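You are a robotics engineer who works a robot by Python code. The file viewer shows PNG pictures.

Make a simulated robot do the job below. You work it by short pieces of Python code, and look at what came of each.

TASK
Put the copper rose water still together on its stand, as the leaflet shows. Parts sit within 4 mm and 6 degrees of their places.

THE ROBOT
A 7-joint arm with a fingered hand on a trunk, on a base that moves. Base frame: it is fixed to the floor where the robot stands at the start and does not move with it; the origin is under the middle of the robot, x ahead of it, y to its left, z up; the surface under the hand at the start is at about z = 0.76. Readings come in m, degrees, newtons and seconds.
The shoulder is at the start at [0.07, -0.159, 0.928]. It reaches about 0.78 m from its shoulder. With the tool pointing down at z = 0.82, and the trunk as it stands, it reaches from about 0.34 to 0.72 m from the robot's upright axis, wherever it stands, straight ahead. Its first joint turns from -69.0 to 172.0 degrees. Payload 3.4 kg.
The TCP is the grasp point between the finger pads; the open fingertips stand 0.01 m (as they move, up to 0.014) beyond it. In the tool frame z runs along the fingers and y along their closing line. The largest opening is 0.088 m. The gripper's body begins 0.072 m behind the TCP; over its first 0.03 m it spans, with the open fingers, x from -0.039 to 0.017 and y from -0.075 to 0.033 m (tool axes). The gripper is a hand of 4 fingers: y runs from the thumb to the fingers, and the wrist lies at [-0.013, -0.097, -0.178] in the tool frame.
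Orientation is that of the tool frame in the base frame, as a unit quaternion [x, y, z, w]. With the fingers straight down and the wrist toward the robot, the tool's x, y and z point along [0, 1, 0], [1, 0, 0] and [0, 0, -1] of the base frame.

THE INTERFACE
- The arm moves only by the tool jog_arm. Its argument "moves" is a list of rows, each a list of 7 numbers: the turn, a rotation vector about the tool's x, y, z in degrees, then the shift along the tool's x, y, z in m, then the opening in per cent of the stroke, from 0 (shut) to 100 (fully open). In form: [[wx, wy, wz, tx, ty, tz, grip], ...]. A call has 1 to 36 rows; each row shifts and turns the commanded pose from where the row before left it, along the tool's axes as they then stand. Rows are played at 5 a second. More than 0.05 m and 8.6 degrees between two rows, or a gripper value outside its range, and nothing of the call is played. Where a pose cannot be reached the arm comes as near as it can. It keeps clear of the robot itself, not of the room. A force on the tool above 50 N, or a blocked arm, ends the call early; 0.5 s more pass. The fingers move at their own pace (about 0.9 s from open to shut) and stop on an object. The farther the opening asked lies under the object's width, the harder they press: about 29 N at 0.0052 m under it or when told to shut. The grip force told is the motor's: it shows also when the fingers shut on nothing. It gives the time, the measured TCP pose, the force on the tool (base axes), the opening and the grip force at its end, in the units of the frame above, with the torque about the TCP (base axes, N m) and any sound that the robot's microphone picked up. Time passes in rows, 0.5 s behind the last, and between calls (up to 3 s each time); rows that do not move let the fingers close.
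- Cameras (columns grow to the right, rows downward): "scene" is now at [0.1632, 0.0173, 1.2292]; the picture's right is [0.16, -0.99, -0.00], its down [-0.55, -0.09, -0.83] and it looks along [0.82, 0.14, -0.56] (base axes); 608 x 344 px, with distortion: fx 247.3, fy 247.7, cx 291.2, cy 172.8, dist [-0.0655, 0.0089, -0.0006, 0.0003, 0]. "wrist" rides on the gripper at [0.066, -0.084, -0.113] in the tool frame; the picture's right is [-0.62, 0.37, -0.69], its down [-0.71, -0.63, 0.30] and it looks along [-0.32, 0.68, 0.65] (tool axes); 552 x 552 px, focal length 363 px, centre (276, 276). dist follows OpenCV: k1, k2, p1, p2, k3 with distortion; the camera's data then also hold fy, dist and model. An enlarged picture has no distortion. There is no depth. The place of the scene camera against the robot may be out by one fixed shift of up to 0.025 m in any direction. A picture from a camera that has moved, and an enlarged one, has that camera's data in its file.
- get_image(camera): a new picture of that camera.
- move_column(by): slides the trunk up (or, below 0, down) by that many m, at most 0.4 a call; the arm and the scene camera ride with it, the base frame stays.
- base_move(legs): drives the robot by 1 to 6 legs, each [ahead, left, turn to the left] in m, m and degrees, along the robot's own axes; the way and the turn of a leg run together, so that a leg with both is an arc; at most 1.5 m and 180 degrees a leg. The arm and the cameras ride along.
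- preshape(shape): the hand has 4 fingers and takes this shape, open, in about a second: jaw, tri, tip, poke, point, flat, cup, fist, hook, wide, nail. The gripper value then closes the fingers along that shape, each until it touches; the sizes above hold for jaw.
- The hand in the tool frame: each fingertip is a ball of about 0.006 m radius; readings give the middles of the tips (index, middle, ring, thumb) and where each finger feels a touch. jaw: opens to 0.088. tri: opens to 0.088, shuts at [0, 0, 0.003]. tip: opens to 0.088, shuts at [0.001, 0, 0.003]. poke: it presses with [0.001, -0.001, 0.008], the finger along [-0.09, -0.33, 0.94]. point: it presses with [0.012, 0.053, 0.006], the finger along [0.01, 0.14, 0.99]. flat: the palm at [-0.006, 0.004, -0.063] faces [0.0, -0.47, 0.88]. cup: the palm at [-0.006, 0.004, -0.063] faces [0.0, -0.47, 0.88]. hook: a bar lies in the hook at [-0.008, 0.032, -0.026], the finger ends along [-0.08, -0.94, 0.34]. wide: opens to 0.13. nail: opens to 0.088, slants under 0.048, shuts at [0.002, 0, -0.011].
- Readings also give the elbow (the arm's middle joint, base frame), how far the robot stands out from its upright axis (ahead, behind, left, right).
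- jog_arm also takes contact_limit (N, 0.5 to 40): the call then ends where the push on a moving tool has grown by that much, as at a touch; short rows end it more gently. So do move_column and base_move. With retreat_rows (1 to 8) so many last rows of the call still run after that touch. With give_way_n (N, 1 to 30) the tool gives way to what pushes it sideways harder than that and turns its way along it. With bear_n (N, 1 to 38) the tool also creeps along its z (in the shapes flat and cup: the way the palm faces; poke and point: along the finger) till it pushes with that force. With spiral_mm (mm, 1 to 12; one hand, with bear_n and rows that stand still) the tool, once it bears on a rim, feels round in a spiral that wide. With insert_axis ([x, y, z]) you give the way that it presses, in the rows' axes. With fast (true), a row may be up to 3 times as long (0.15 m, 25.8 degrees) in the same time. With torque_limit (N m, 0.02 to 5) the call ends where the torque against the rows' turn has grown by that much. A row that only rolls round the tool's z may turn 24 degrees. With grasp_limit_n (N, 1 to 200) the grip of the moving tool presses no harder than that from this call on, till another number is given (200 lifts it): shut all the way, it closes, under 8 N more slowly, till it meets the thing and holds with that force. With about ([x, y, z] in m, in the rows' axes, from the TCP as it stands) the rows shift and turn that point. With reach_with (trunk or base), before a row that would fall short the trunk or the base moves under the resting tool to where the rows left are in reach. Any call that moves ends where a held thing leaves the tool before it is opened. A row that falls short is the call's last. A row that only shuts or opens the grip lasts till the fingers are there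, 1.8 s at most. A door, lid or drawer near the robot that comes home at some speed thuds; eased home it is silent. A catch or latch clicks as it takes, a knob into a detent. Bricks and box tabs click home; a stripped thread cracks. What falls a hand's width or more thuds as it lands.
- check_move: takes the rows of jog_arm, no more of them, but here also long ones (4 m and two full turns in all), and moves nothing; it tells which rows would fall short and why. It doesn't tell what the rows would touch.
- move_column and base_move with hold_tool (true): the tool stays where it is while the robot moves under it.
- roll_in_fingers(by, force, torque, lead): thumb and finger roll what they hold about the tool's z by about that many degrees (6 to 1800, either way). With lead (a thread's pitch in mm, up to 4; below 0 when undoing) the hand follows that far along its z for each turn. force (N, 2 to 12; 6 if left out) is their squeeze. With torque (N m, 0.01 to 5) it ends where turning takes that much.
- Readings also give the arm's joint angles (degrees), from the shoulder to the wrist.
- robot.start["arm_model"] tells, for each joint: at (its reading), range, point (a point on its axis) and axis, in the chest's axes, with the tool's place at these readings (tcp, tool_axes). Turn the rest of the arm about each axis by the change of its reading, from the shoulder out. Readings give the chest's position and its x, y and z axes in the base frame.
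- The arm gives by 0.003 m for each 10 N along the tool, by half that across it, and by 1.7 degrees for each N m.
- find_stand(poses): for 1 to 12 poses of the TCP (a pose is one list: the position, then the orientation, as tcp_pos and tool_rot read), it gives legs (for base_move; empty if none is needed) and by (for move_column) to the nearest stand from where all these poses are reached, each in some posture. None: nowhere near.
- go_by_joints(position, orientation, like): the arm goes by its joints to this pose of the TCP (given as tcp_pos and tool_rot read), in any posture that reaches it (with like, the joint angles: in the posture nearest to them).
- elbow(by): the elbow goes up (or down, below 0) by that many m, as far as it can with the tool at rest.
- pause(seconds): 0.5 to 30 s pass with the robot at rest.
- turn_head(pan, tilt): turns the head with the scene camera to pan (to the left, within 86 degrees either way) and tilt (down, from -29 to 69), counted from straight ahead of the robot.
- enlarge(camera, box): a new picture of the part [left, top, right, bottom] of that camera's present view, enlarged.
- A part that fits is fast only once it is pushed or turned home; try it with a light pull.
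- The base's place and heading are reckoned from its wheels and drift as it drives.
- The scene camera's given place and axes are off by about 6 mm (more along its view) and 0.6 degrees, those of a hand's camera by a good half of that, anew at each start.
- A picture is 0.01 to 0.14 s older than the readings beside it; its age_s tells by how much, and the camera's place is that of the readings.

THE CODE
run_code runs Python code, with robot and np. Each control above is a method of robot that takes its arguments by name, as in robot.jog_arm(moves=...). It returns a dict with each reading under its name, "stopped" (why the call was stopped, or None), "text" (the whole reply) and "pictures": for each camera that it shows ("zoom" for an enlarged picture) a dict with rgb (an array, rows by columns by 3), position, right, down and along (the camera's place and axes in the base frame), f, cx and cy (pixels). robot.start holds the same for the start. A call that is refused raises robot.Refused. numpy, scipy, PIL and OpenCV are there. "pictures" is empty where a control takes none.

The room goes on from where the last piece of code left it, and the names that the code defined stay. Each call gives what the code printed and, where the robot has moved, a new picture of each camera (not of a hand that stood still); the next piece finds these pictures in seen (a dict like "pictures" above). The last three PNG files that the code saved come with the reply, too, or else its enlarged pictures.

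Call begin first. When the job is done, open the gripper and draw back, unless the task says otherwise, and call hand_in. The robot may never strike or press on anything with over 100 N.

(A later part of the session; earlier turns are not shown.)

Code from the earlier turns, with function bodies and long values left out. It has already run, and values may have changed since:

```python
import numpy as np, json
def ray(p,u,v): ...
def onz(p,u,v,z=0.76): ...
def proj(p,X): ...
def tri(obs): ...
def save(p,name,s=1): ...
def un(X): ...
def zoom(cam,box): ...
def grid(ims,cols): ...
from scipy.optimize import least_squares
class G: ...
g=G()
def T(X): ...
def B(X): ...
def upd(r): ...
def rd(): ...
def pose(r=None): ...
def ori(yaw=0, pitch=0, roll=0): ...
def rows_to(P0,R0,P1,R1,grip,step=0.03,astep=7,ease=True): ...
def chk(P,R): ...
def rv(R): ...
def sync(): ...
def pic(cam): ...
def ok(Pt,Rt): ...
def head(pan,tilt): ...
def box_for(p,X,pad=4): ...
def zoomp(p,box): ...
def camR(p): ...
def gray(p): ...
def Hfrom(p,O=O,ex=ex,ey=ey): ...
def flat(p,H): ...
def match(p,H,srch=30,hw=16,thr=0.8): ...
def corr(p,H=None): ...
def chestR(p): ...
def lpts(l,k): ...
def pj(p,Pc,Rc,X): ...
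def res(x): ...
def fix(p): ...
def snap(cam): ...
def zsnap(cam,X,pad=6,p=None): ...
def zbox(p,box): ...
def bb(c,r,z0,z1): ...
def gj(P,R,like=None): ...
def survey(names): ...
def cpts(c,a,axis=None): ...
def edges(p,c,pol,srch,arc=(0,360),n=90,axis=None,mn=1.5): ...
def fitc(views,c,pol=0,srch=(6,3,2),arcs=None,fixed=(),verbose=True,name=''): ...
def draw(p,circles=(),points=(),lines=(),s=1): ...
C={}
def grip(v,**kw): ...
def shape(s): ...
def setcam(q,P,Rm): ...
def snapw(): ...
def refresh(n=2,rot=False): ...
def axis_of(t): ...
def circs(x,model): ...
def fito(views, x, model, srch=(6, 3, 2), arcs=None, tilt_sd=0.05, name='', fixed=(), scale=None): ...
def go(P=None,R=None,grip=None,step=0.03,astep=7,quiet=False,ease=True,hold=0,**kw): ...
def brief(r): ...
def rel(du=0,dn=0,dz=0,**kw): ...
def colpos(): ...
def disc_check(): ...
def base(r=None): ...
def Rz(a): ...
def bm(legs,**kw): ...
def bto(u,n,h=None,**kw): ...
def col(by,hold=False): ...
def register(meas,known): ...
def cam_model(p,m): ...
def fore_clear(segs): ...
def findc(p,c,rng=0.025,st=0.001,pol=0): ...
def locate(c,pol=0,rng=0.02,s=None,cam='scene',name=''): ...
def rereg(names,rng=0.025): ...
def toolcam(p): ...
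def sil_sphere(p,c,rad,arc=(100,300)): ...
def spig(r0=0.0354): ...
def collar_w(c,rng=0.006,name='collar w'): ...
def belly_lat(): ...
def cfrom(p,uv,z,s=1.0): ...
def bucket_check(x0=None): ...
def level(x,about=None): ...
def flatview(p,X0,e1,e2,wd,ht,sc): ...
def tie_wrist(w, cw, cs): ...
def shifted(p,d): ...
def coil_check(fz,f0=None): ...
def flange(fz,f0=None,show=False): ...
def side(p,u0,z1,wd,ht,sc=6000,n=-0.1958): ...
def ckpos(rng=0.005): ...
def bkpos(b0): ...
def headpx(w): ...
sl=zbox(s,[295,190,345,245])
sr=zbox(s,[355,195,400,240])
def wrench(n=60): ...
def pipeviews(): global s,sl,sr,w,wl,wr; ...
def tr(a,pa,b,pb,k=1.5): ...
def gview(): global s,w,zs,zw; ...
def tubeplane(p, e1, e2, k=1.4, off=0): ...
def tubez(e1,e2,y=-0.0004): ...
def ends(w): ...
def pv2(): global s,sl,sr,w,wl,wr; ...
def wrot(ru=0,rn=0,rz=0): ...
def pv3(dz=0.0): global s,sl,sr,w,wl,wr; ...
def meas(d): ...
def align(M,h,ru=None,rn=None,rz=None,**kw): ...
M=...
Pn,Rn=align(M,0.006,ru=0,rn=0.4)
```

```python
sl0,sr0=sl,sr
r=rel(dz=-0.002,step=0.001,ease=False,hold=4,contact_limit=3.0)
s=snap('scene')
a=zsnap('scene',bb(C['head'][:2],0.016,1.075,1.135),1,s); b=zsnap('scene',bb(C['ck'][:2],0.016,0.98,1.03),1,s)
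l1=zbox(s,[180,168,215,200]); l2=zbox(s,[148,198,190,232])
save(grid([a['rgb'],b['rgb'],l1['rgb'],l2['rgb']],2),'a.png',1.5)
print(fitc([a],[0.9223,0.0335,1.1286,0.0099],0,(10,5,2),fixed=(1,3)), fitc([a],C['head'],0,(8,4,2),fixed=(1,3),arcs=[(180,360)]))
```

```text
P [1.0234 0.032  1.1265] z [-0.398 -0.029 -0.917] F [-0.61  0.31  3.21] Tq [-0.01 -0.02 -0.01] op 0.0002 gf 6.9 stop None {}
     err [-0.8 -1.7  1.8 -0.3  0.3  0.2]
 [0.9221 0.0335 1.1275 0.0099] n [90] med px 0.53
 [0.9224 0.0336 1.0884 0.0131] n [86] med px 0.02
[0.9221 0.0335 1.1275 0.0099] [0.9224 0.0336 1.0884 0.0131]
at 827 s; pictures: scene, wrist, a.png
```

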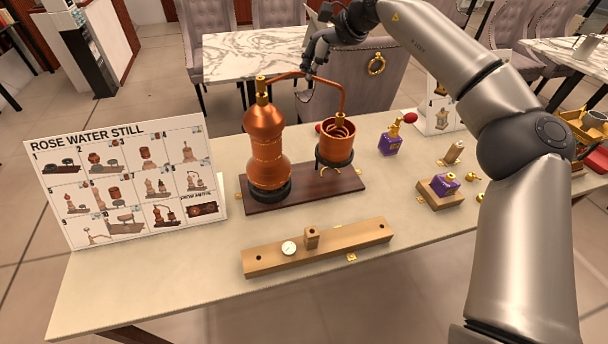

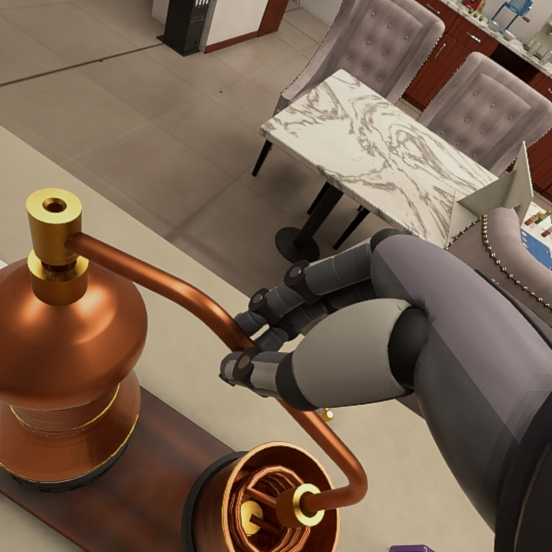

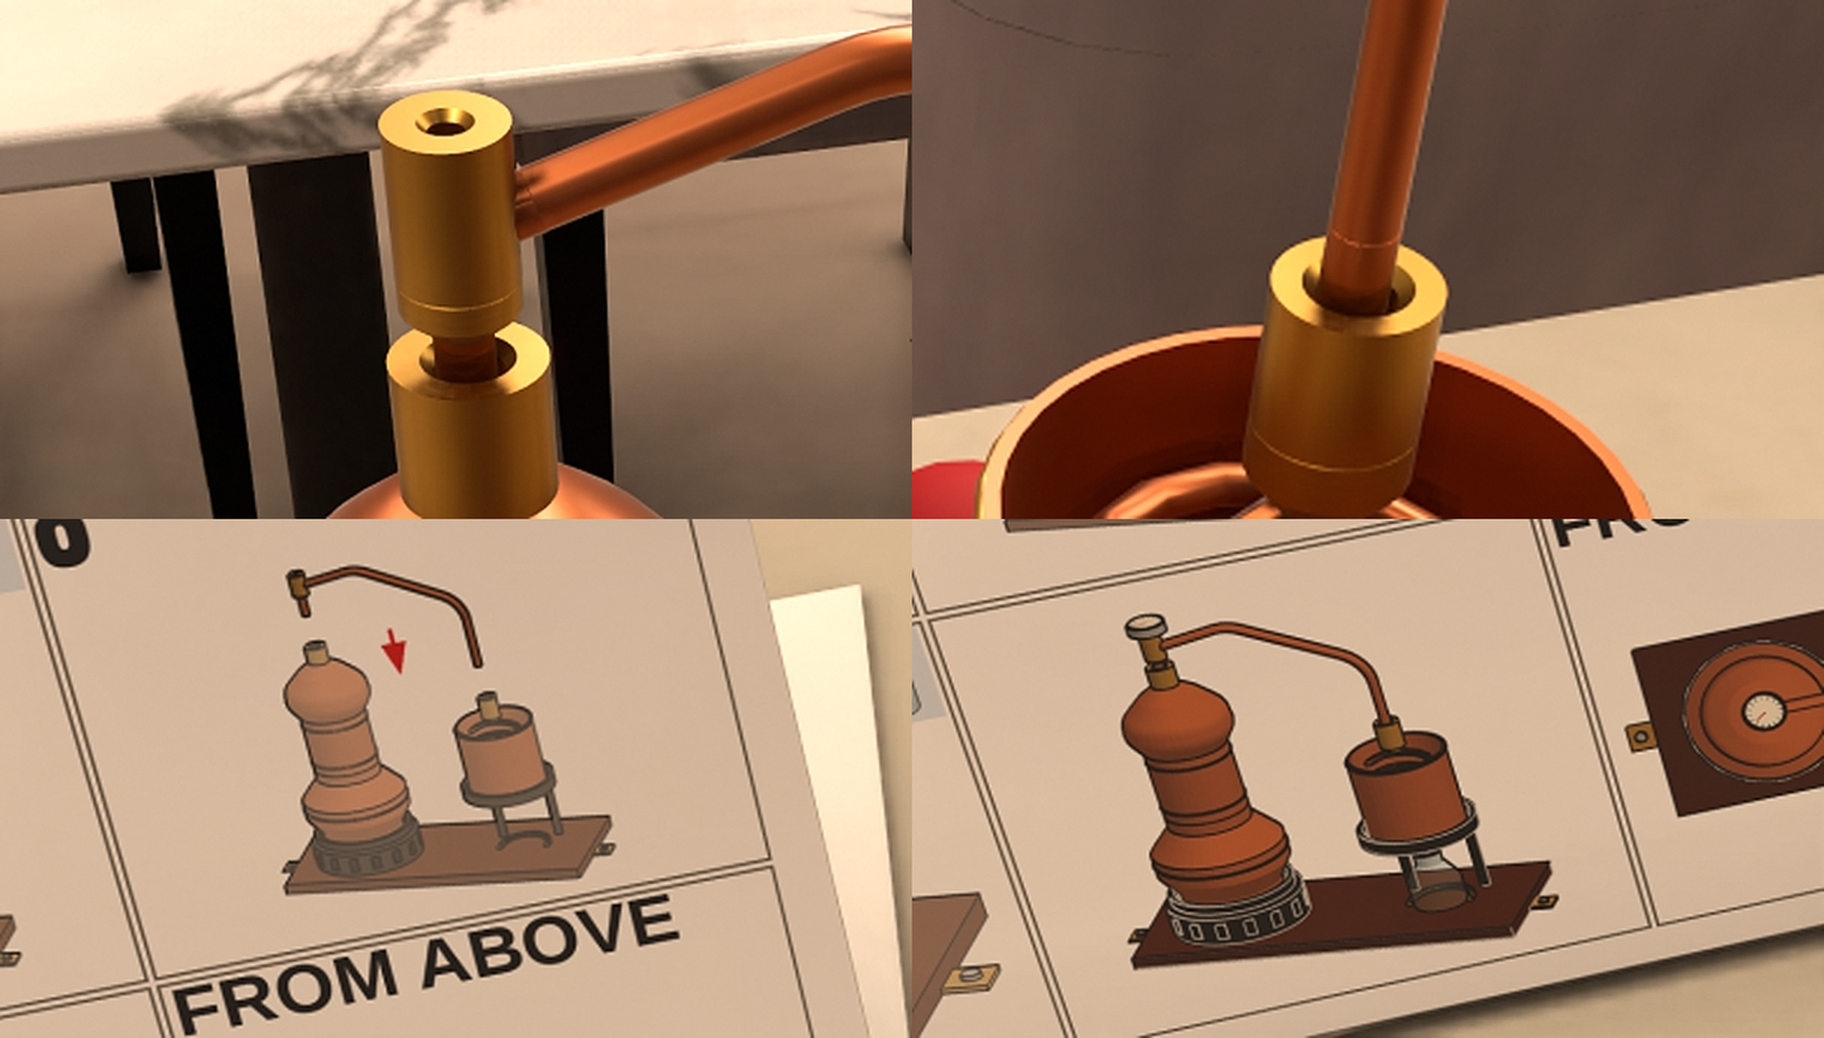

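```python
r=rel(dz=0.002,step=0.001,ease=False,hold=2)
r=go(grip=15,hold=1,quiet=True); r=go(grip=35,hold=3)
r=go(g.cmd[0]-g.cmd[1][:,2]*0.05,step=0.008,hold=1)
s=snap('scene')
a=zsnap('scene',bb(C['head'][:2],0.016,1.075,1.135),1,s); b=zsnap('scene',bb(C['ck'][:2],0.016,0.98,1.03),1,s)
w=snapw()
aw=zsnap('wrist',bb(C['head'][:2],0.016,1.085,1.135),4,w)
ph=fitc([a,aw],[0.9223,0.0335,1.1275,0.0099],0,(14,8,4,2))
ph1=fitc([a],[0.9223,0.0335,1.1275,0.0099],0,(10,5,2),fixed=(2,3))
save(grid([a['rgb'],b['rgb']],2),'a.png',1.5); save(draw(aw,[ph]) if False else aw['rgb'],'b.png',1)
```

```text
P [1.0235 0.0349 1.1257] z [-0.398 -0.028 -0.917] F [-0.55 -0.32  1.14] Tq [0.   0.01 0.01] op 0.0002 gf 7.5 stop None {}
     err [-0.7  1.2 -1.  -0.3  0.3  0.1]
  P [1.0231 0.0342 1.1252] z [-0.399 -0.028 -0.917] F [-0.07  0.07  0.04] Tq [-0.05 -0.02  0.01] op 0.0269 gf 0.0 stop None {}
     err [-1.1  0.5 -1.5 -0.3  0.3  0. ]
  P [1.0435 0.0358 1.1723] z [-0.399 -0.028 -0.917] F [-0.58 -0.4   0.8 ] Tq [-0.02 -0.02 -0.04] op 0.0269 gf 0.1 stop None {}
     err [-0.4  1.  -0.3 -0.3  0.3  0. ]
 [0.9218 0.0329 1.1283 0.01  ] n [90, 87] med px 0.25
 [0.9221 0.0342 1.1275 0.0099] n [89] med px 0.26
at 838 s; pictures: scene, wrist, a.png, b.png
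```

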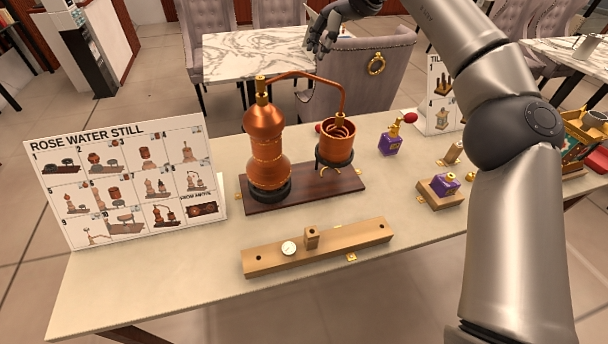

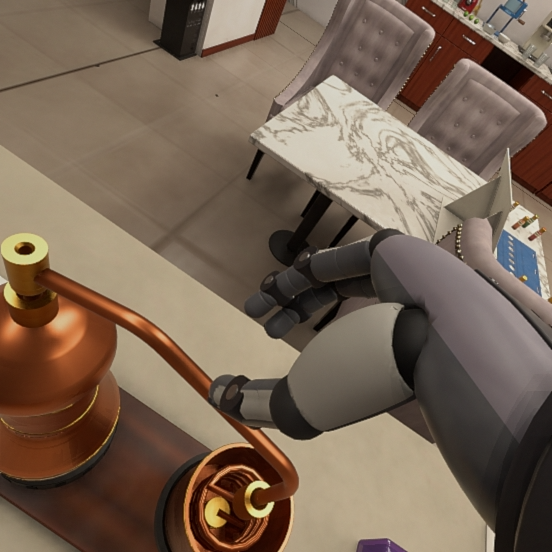

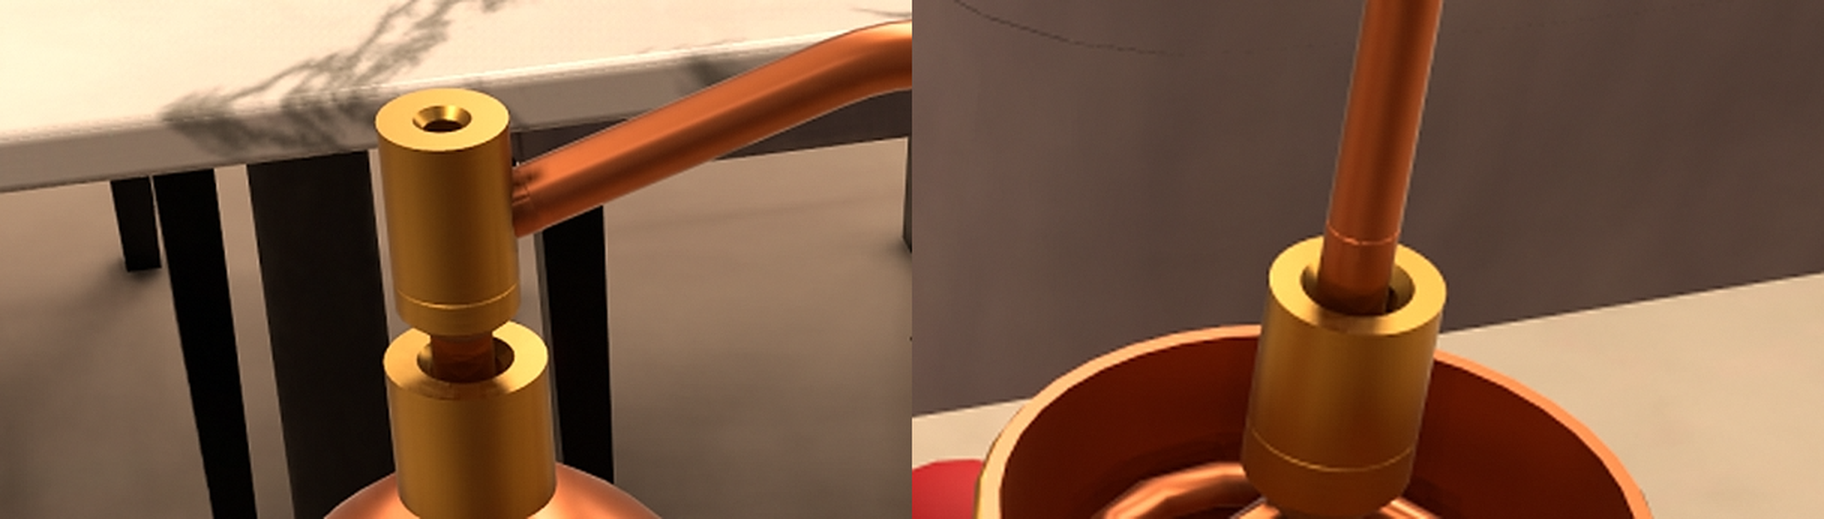

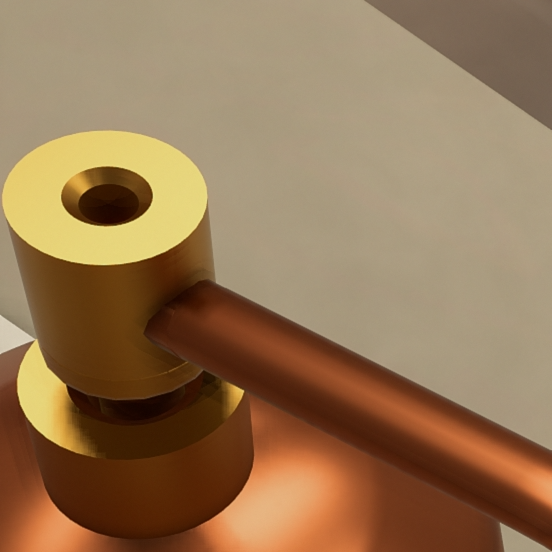

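```python
C['ph']=np.array([0.9220,0.0336,1.1277,0.00995])
r=go([1.0435,-0.10,1.19],step=0.02,quiet=True)
for yaw in [0,10,20,-10]:
    print(yaw,[ok(P,ori(yaw)) for P in [(0.9227,-0.1954,0.95),(0.9227,-0.1954,0.805),(0.922,0.0335,1.19),(0.922,0.0335,1.135)]])
```

```text
0 [True, True, True, True]
10 [True, True, True, True]
20 [True, True, True, True]
-10 [True, True, True, True]
at 841 s; pictures: scene, wrist
```

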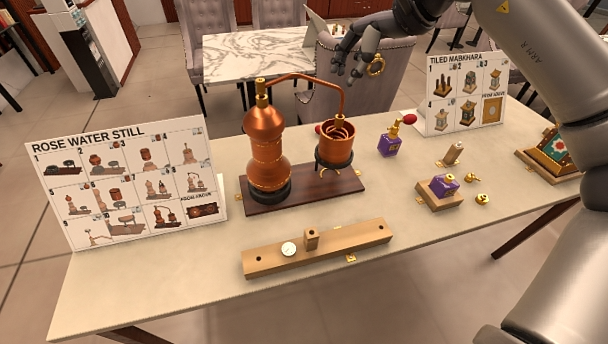

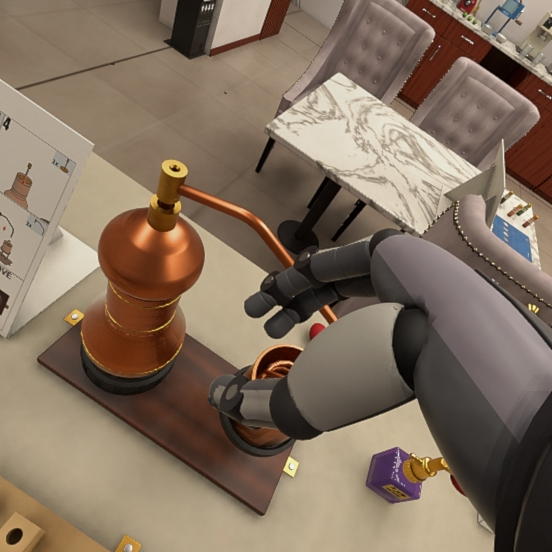

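```python
r=go([0.98,-0.18,1.05],ori(0),grip=65,step=0.025,quiet=True)
r=go([0.9227,-0.1954,0.92],ori(0),step=0.02,quiet=True)
r=go([0.9227,-0.1954,0.85],ori(0),step=0.012,hold=2)
refresh(2)
w=snapw(); s=snap('scene')
tw=zsnap('wrist',bb(C['thermo'][:2],0.022,0.795,0.812),4,w); ts=zsnap('scene',bb(C['thermo'][:2],0.022,0.795,0.812),2,s)
print(C['thermo'],r['fingertips'])
save(tw['rgb'],'a.png',1.5); save(ts['rgb'],'b.png',1.5)
```

```text
P [ 0.9222 -0.1965  0.8493] z [-0.002 -0.004 -1.   ] F [ 0.23  0.32 -0.15] Tq [-0.03 -0.04 -0.01] op 0.0601 gf 0.1 stop None {}
     err [-0.5 -1.1 -0.7 -0.2  0.1  0.2]
[ 0.9227 -0.1954  0.8098  0.0174] [[0.0075, 0.0346, 0.0035], [-0.008, 0.0344, 0.003], [-0.0209, -0.0063, -0.0467], [-0.0002, -0.0351, 0.0028]]
at 848 s; pictures: scene, wrist, a.png, b.png
```

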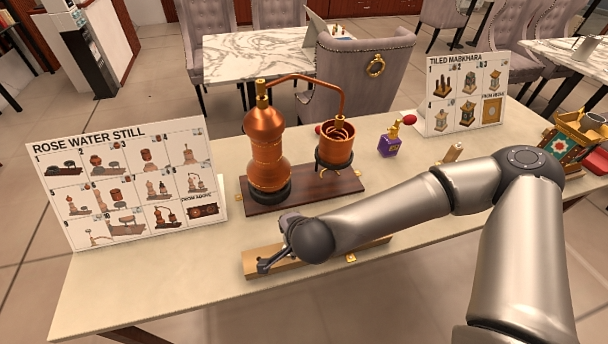

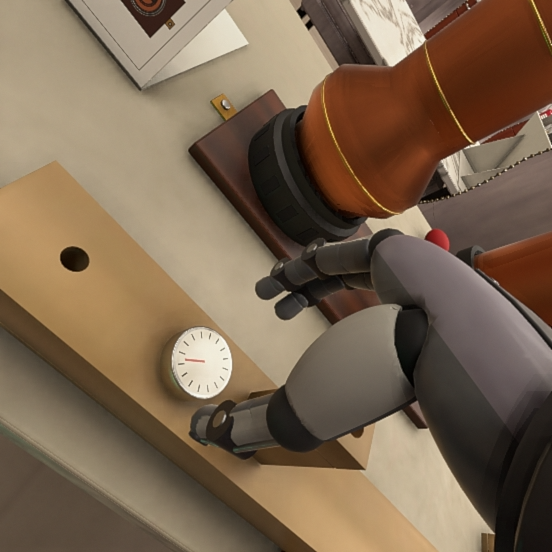

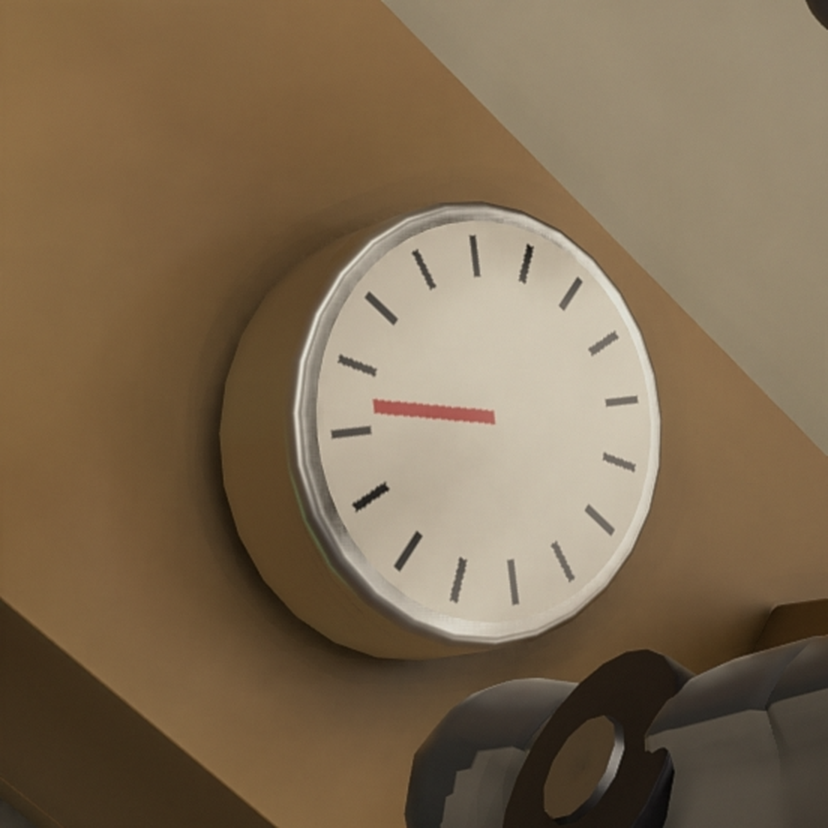

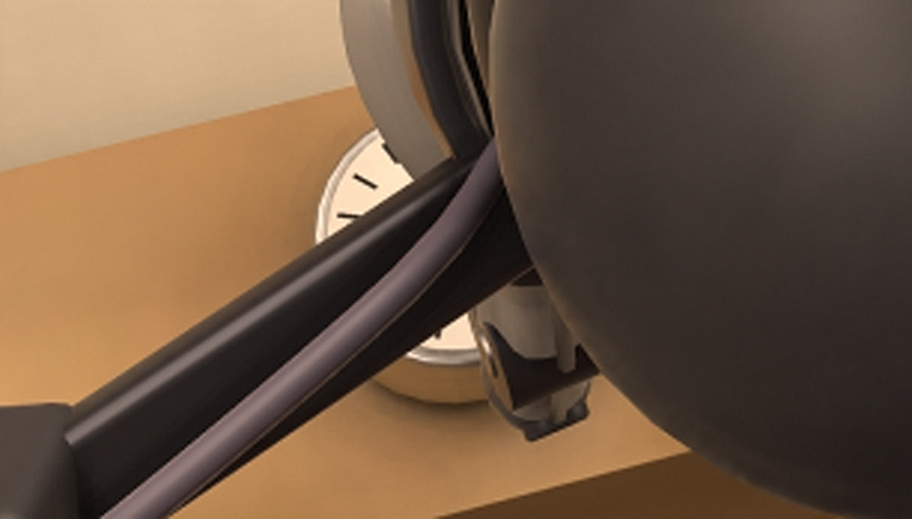

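```python
print(onz(tw,490/1.5,417/1.5,0.8098), onz(tw,374/1.5,406/1.5,0.8098))
v=onz(tw,374/1.5,406/1.5,0.8098)-onz(tw,494/1.5,417/1.5,0.8098); print('needle',np.degrees(np.arctan2(v[1],v[0]))%360)
def circ_from(p,pts,c0,free):
    c0=np.array(c0,float)
    def f(x):
        c=c0.copy(); c[list(free)]=x
        return [np.linalg.norm(onz(p,u/1.5,v/1.5,c[2])[:2]-c[:2])-c[3] for u,v in pts]
    s_=least_squares(f,c0[list(free)],x_scale=0.001); c=c0.copy(); c[list(free)]=s_.x; return c,np.round(s_.fun*1000,2)
top=[(294,410),(320,305),(385,232),(465,202),(560,232),(630,312),(661,430),(630,550),(560,622),(490,645),(400,620),(320,530)]
ct,e=circ_from(tw,top,C['thermo'],(0,1,3)); print(ct,e)
bot=[(221,450),(232,365),(232,530),(265,595),(330,643),(390,659)]
print(circ_from(tw,bot,np.r_[ct[:2],0.797,ct[3]],(2,)))
print(circ_from(tw,bot,np.r_[ct[:2],0.797,ct[3]],(2,3)))
print('hole',onz(w,75,259,0.7965))
```

```text
[ 0.9235 -0.1967  0.8098] [ 0.9146 -0.2028  0.8098]
needle 214.85157894871324
[ 0.9235 -0.1967  0.8098  0.0176] [ 0.01 -0.07 -0.18  0.18  0.03 -0.05  0.1  -0.11 -0.13  0.11  0.06  0.05]
(array([ 0.9235, -0.1967,  0.7976,  0.0176]), array([-0.4 , -0.32,  0.09,  0.46,  0.26,  0.27]))
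(array([ 0.9235, -0.1967,  0.7986,  0.0181]), array([-0.32, -0.33,  0.16,  0.46,  0.1 , -0.08]))
hole [ 0.8481 -0.1965  0.7965]
at 848 s; pictures: none, as the robot has not moved
```

```python
r=go([0.9233,-0.1958,0.822],grip=55,step=0.008,hold=1,quiet=True)
r=go([0.9233,-0.1958,0.8078],step=0.002,ease=False,hold=2,contact_limit=2.5)
print(r['fingertips'])
w=snapw(); tw=zsnap('wrist',bb(C['thermo'][:2],0.032,0.795,0.812),4,w); save(tw['rgb'],'a.png',1.5)
```

```text
P [ 0.9217 -0.1959  0.8089] z [-0.002 -0.002 -1.   ] F [ 0.3  -0.18  1.42] Tq [ 0.04 -0.02 -0.01] op 0.0495 gf 0.0 stop None {}
     err [-1.6 -0.1  1.1 -0.1  0.1  0.2]
[[0.0069, 0.0293, 0.0039], [-0.0076, 0.0296, 0.0037], [-0.0206, -0.0054, -0.0459], [-0.0003, -0.0308, 0.0029]]
at 851 s; pictures: scene, wrist, a.png
```

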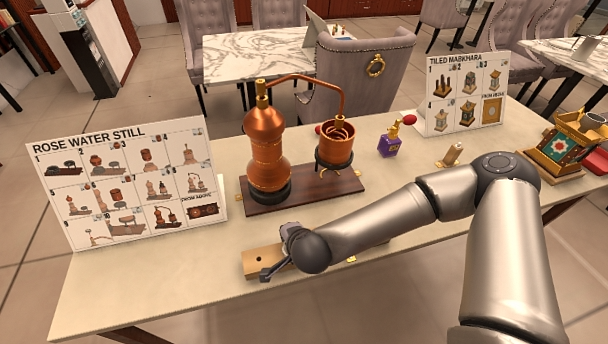

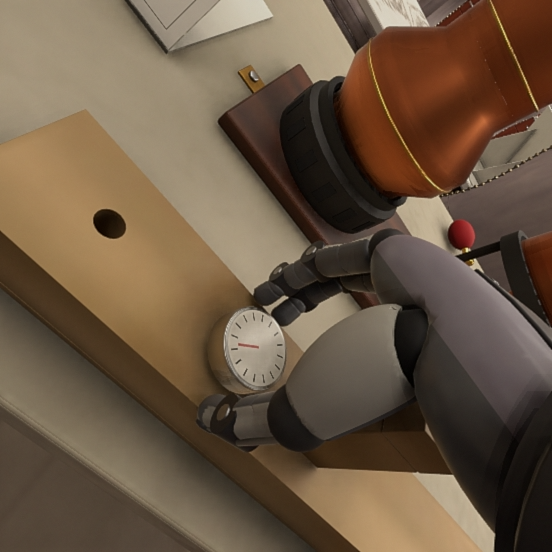

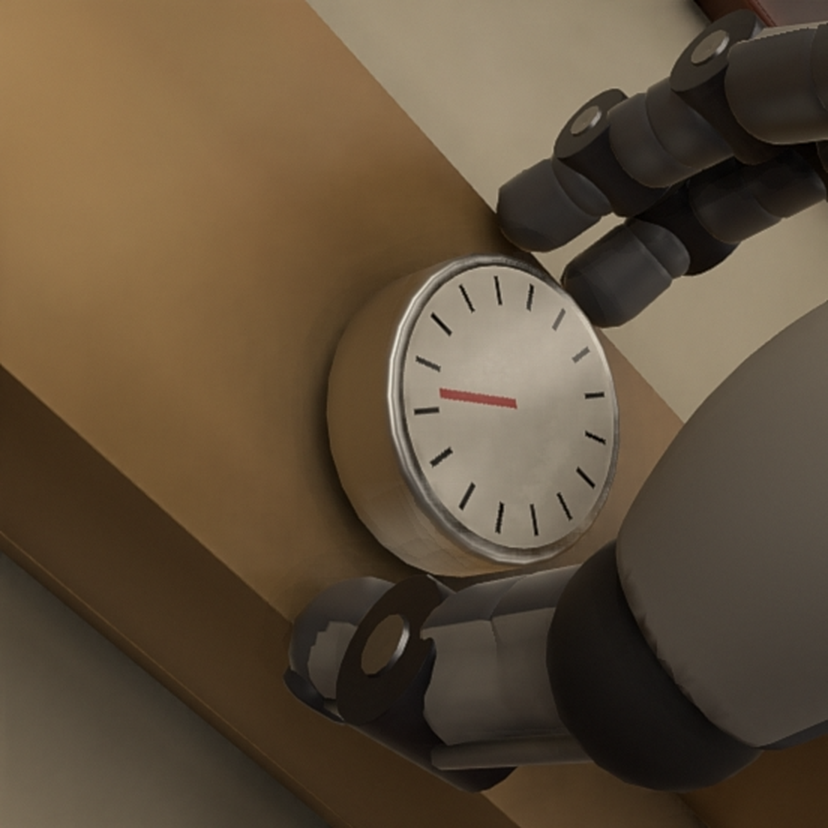

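```python
top=[(386,400),(410,310),(450,267),(495,254),(560,283),(605,345),(620,420),(600,505),(560,550),(520,563),(450,530),(402,470)]
ct,e=circ_from(tw,top,[0.9233,-0.196,0.8098,0.0176],(0,1,2)); print(ct,e, ct[:3]-g.cmd[0])
d=ct[:2]-g.cmd[0][:2]
r=rel(du=float(np.clip(d[0],-0.002,0.002)),dn=float(np.clip(d[1],-0.002,0.002))+0.0003,dz=0.001,step=0.001,hold=3)
r=grip(0,grasp_limit_n=5); r=go(hold=3); print(r['fingertips'])
w=snapw(); tw=zbox(w,[190,280,320,410]); save(tw['rgb'],'a.png',1.5)
```

```text
[ 0.9239 -0.1965  0.8098  0.0176] [ 0.47 -0.46 -0.44 -0.06  0.14  0.48  0.09 -0.43 -0.23  0.06 -0.22  0.52] [ 0.0006 -0.0007  0.002 ]
  P [ 0.9222 -0.1972  0.8092] z [-0.002 -0.004 -1.   ] F [ 0.14  0.14 -0.12] Tq [0.   0.   0.02] op 0.0489 gf 0.0 stop None {}
     err [-1.7 -1.   0.4 -0.2  0.1  0.2]
  P [ 0.9237 -0.1979  0.8104] z [-0.002 -0.004 -1.   ] F [ 0.34 -2.36  0.78] Tq [0.03 0.02 0.01] op 0.0317 gf 5.1 stop None {}
     err [-0.2 -1.7  1.6 -0.2  0.1  0.2]
[[0.008, 0.0243, 0.0036], [-0.0082, 0.0237, 0.0033], [-0.021, -0.0048, -0.053], [0.0005, -0.0201, 0.0018]]
at 856 s; pictures: scene, wrist, a.png
```

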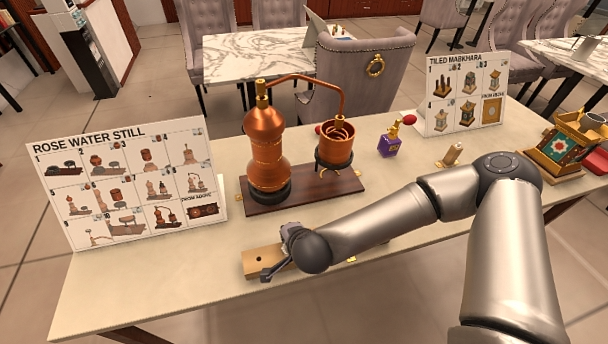

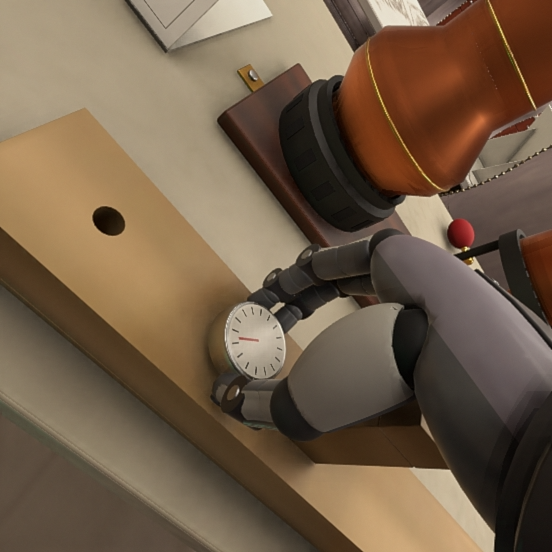

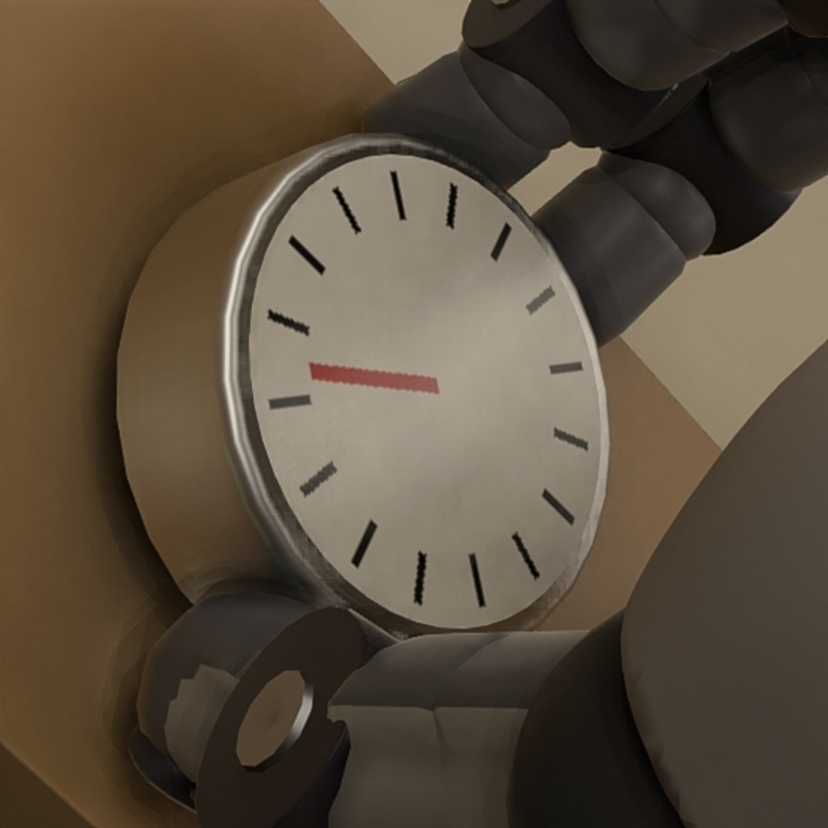

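```python
r=rel(dn=-0.001,step=0.001,hold=3); print(r['fingertips'])
r=rel(dz=0.012,step=0.002,ease=False,hold=3,contact_limit=4); print(r['fingertips'])
r=grip(0,grasp_limit_n=8); r=go(hold=2); print(r['fingertips'])
w=snapw(); tw=zbox(w,[170,280,320,430]); save(tw['rgb'],'a.png',1.5)
```

```text
P [ 0.9232 -0.1977  0.8097] z [-0.002 -0.004 -1.   ] F [ 0.23 -1.23  1.15] Tq [0.01 0.03 0.04] op 0.0324 gf 5.0 stop None {}
     err [-0.7 -0.5  0.9 -0.2  0.1  0.2]
[[0.0066, 0.0235, 0.0026], [-0.0082, 0.0237, 0.0033], [-0.0217, -0.0046, -0.0545], [0.0005, -0.0201, 0.0018]]
  P [ 0.9217 -0.1974  0.8212] z [-0.002 -0.004 -1.   ] F [-0.4   0.1  -0.79] Tq [0.02 0.01 0.  ] op 0.0324 gf 4.7 stop None {}
     err [-2.3 -0.2  0.4 -0.2  0.1  0.2]
[[0.0066, 0.0235, 0.0026], [-0.0082, 0.0237, 0.0033], [-0.0217, -0.0046, -0.0545], [0.0013, -0.02, 0.002]]
  P [ 0.9216 -0.1973  0.8214] z [-0.002 -0.004 -1.   ] F [-0.25 -0.85 -0.37] Tq [-0.03  0.01 -0.01] op 0.0305 gf 8.4 stop None {}
     err [-2.3 -0.1  0.6 -0.2  0.1  0.2]
[[0.0066, 0.0235, 0.0026], [-0.008, 0.0224, 0.002], [-0.0207, -0.0041, -0.0547], [0.0002, -0.0189, 0.0031]]
at 861 s; pictures: scene, wrist, a.png
```

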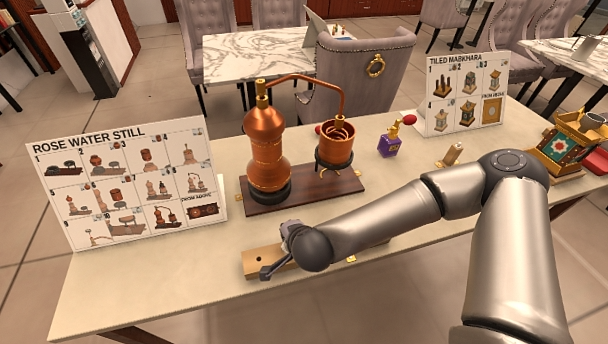

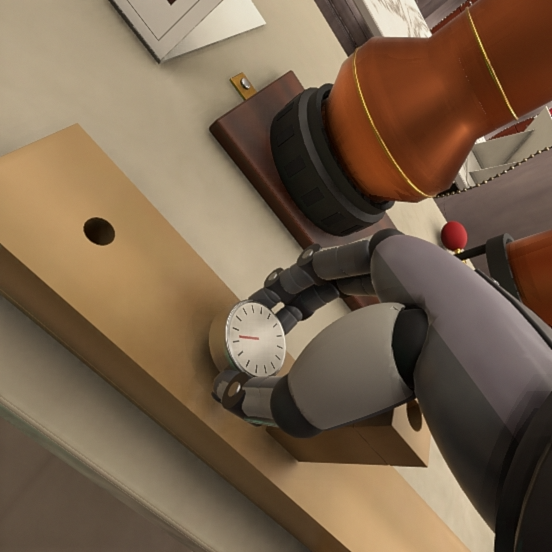

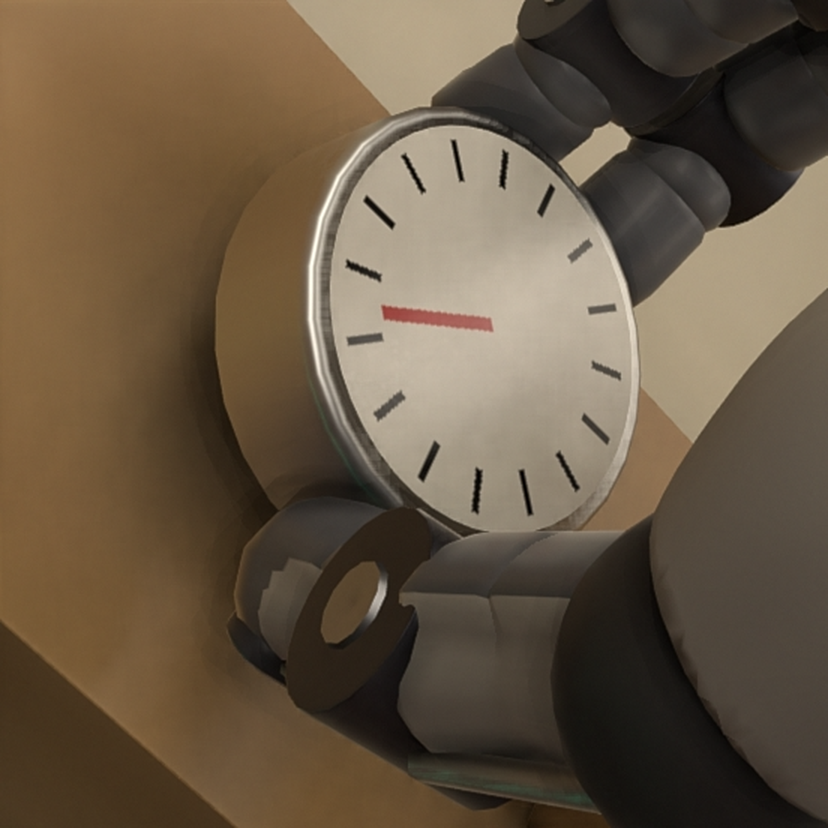

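```python
r=rel(dz=0.03,step=0.004,ease=False,hold=1,contact_limit=4)
r=go([0.923,-0.19,1.0],step=0.02,quiet=True)
r=go([0.922,-0.10,1.19],step=0.02,quiet=True)
r=go([0.922,-0.02,1.19],step=0.015,hold=2); print(r['fingertips'])
w=snapw(); s=snap('scene')
tw=zbox(w,[150,270,320,440]); ts=zsnap('scene',bb(g.cmd[0][:2],0.03,1.14,1.2),2,s)
save(tw['rgb'],'a.png',1.5); save(ts['rgb'],'b.png',1.5)
```

```text
P [ 0.9235 -0.1959  0.8523] z [-0.002 -0.004 -1.   ] F [ 0.29 -0.05 -0.2 ] Tq [ 0.03 -0.01 -0.01] op 0.0305 gf 8.4 stop None {}
     err [-0.5  1.3  1.5 -0.2  0.1  0.2]
  P [ 0.9205 -0.0178  1.19  ] z [-0.002 -0.004 -1.   ] F [ 0.16  0.36 -0.02] Tq [ 0.02 -0.02  0.04] op 0.031 gf 8.1 stop None {}
     err [-1.5  2.2 -0.  -0.2  0.1  0.2]
[[0.0069, 0.0237, 0.0034], [-0.0085, 0.0231, 0.003], [-0.0208, -0.003, -0.0551], [-0.0001, -0.0185, 0.0017]]
at 871 s; pictures: scene, wrist, a.png, b.png
```

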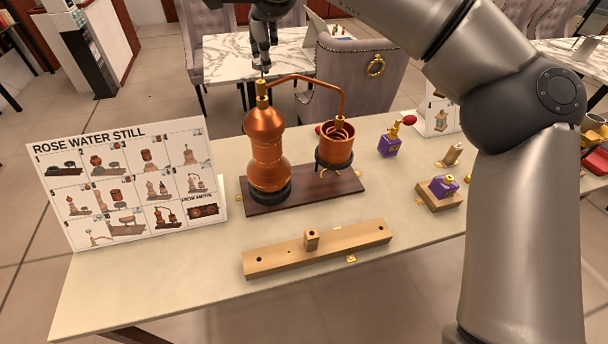

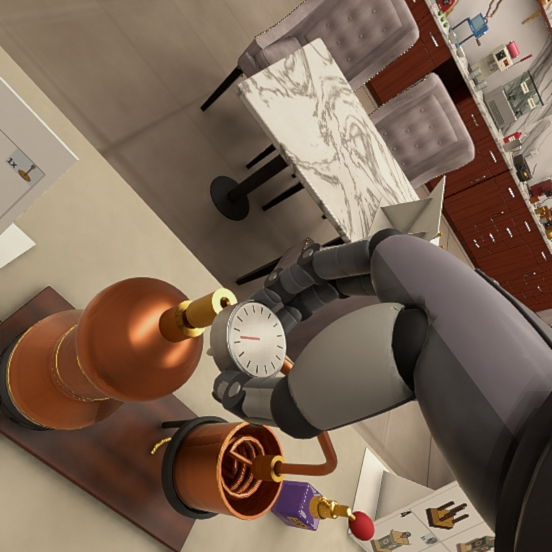

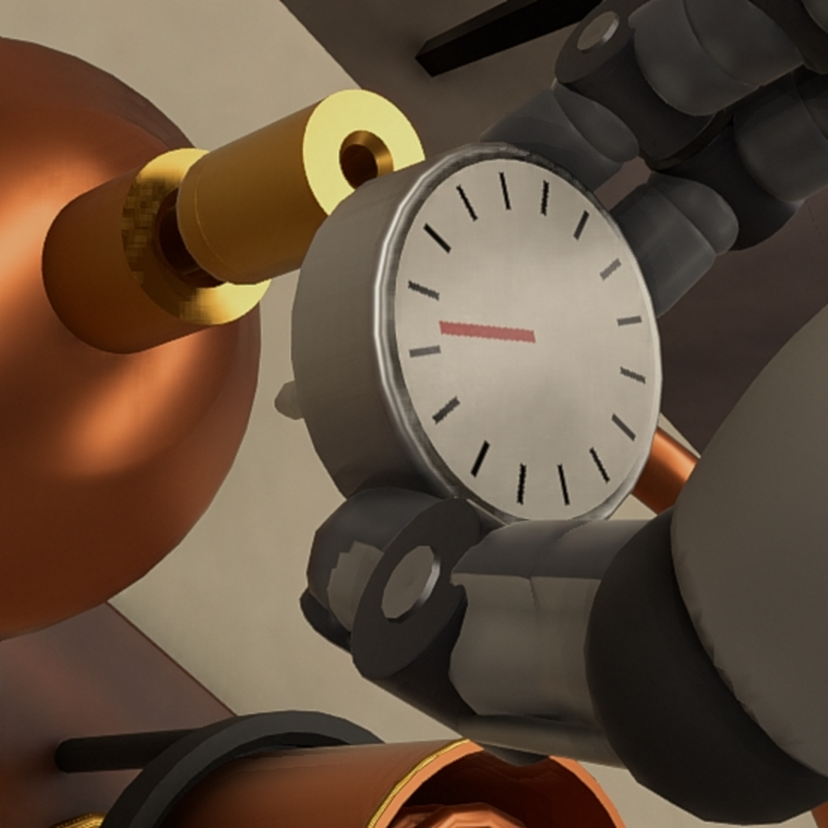

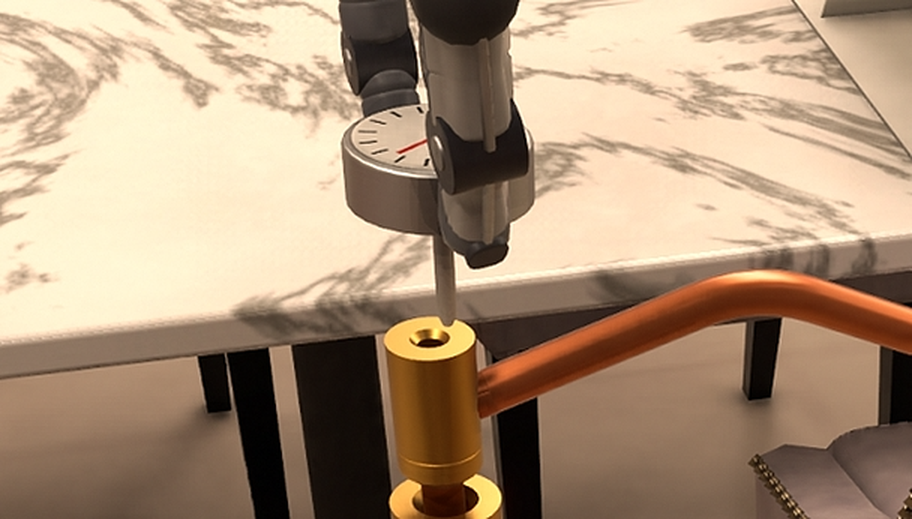

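```python
tip,e=tr(tw,(281,402),ts,(445,321)); print('tip',tip,e,'tool',g.cmd[1].T@(tip-g.cmd[0]))
dial,e=tr(tw,(529,337),ts,(438,139)); print('dial',dial,e,'tool',g.cmd[1].T@(dial-g.cmd[0]))
hole,e=tr(tw,(366,162),ts,(429,338)); print('hole',hole,e)
v=tip-dial; print(np.degrees(v[:2]/-v[2]),np.linalg.norm(v))
top=[(374,330),(397,225),(440,163),(495,141),(570,168),(630,235),(661,360),(648,455),(610,513),(420,465),(385,400)]
ct,e=circ_from(tw,top,np.r_[dial,0.0176],(0,1,2)); print(ct,e)
```

```text
tip [ 0.9186 -0.0195  1.1579] [0.0007 0.0007] tool [0.0034 0.0005 0.0321]
dial [ 0.9203 -0.0182  1.1924] [0.0006 0.0006] tool [ 0.0017  0.0018 -0.0024]
hole [0.9221 0.03   1.13  ] [0.0009 0.0009]
[-2.8022 -2.1178] 0.03459756337634879
[ 0.9226 -0.0152  1.1893  0.0176] [-0.07 -0.75 -0.13  0.39  0.24  0.24 -0.55 -0.15  0.19  0.19  0.32]
at 871 s; pictures: none, as the robot has not moved
```

```python
P,R=g.cmd; Rc=wrot(2.0,-2.7,0); t=hole+[0,0,0.012]
Pn=t+Rc@(P-tip); Rn=Rc@R; print(Pn,ok(Pn,Rn))
r=go(Pn+[0,0,0.012],Rn,step=0.008,quiet=True)
r=go(Pn,Rn,step=0.003,hold=3,contact_limit=3)
def tv():
    global w,s,tw,ts
    w=snapw(); s=snap('scene')
    tw=zbox(w,[170,290,300,420]); ts=zsnap('scene',bb(C['ph'][:2],0.02,1.118,g.cmd[0][2]+0.004),1,s)
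    save(tw['rgb'],'a.png',1.5); save(ts['rgb'],'b.png',1.5)
tv()
```

```text
[0.924  0.0283 1.1742] True
  P [0.9234 0.0283 1.1748] z [ 0.047  0.034 -0.998] F [ 0.29  0.42 -0.3 ] Tq [ 0.01 -0.01  0.01] op 0.0302 gf 7.6 stop None {}
     err [-0.6  0.   0.6 -0.1 -0.   0.3]
at 876 s; pictures: scene, wrist, a.png, b.png
```

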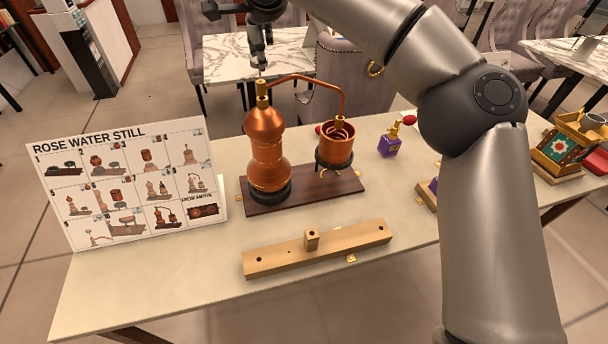

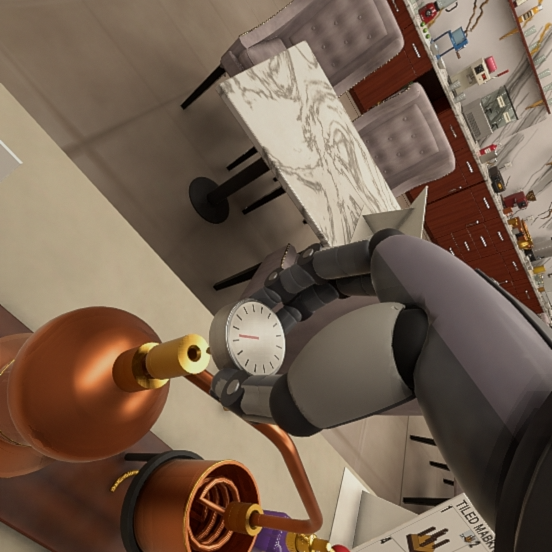

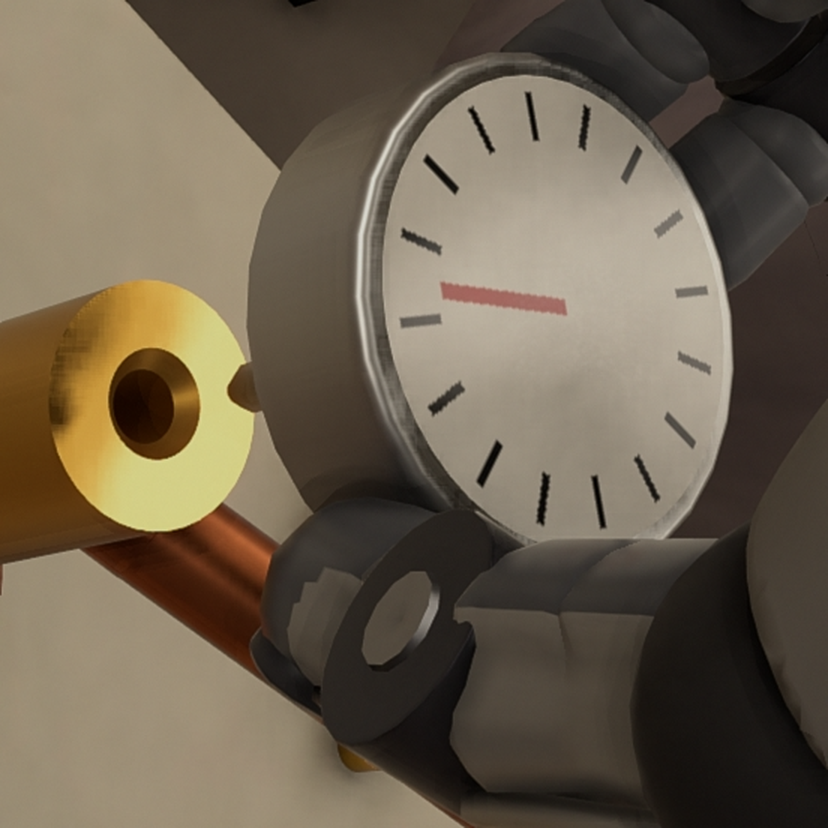

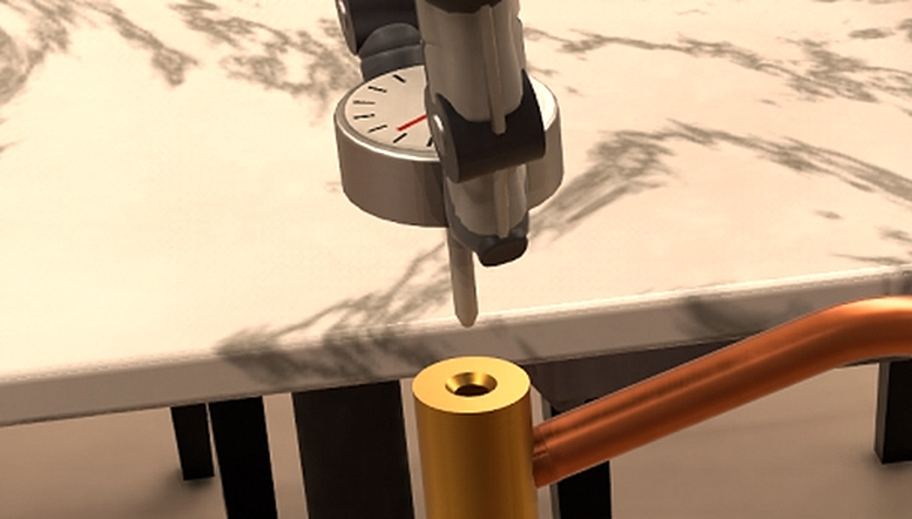

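```python
tip,e=tr(tw,(233,390),ts,(467,324)); print('tip',tip,e)
dial,e=tr(tw,(561,306),ts,(447,110)); print('dial',dial,e)
hole,e=tr(tw,(154,404),ts,(470,384)); print('hole',hole,e, (hole-tip)*1000)
v=tip-dial; print(np.degrees(v[:2]/-v[2]),np.linalg.norm(v))
```

```text
tip [0.9224 0.0314 1.1399] [0.0006 0.0006]
dial [0.9223 0.0311 1.1753] [0.0008 0.0008]
hole [0.9222 0.0322 1.129 ] [0.0008 0.0008] [ -0.1522   0.831  -10.8426]
[0.0988 0.4029] 0.03546837050496925
at 876 s; pictures: none, as the robot has not moved
```

```python
r=rel(du=-0.0001,dn=0.0007,dz=-0.008,step=0.0015,ease=False,hold=2,contact_limit=2)
r=rel(dz=-0.006,step=0.001,ease=False,hold=3,contact_limit=1.5)
tv()
```

```text
P [0.9232 0.0297 1.1649] z [ 0.047  0.034 -0.998] F [-0.12  0.22 -0.26] Tq [0.02 0.02 0.03] op 0.0307 gf 8.0 stop None {}
     err [-0.7  0.7 -1.3 -0.1 -0.   0.3]
  P [0.9223 0.0297 1.1606] z [ 0.047  0.034 -0.998] F [ 0.39 -0.   -0.25] Tq [ 0.01  0.02 -0.02] op 0.0305 gf 7.8 stop None {}
     err [-1.6  0.6  0.4 -0.1 -0.   0.2]
at 880 s; pictures: scene, wrist, a.png, b.png
```

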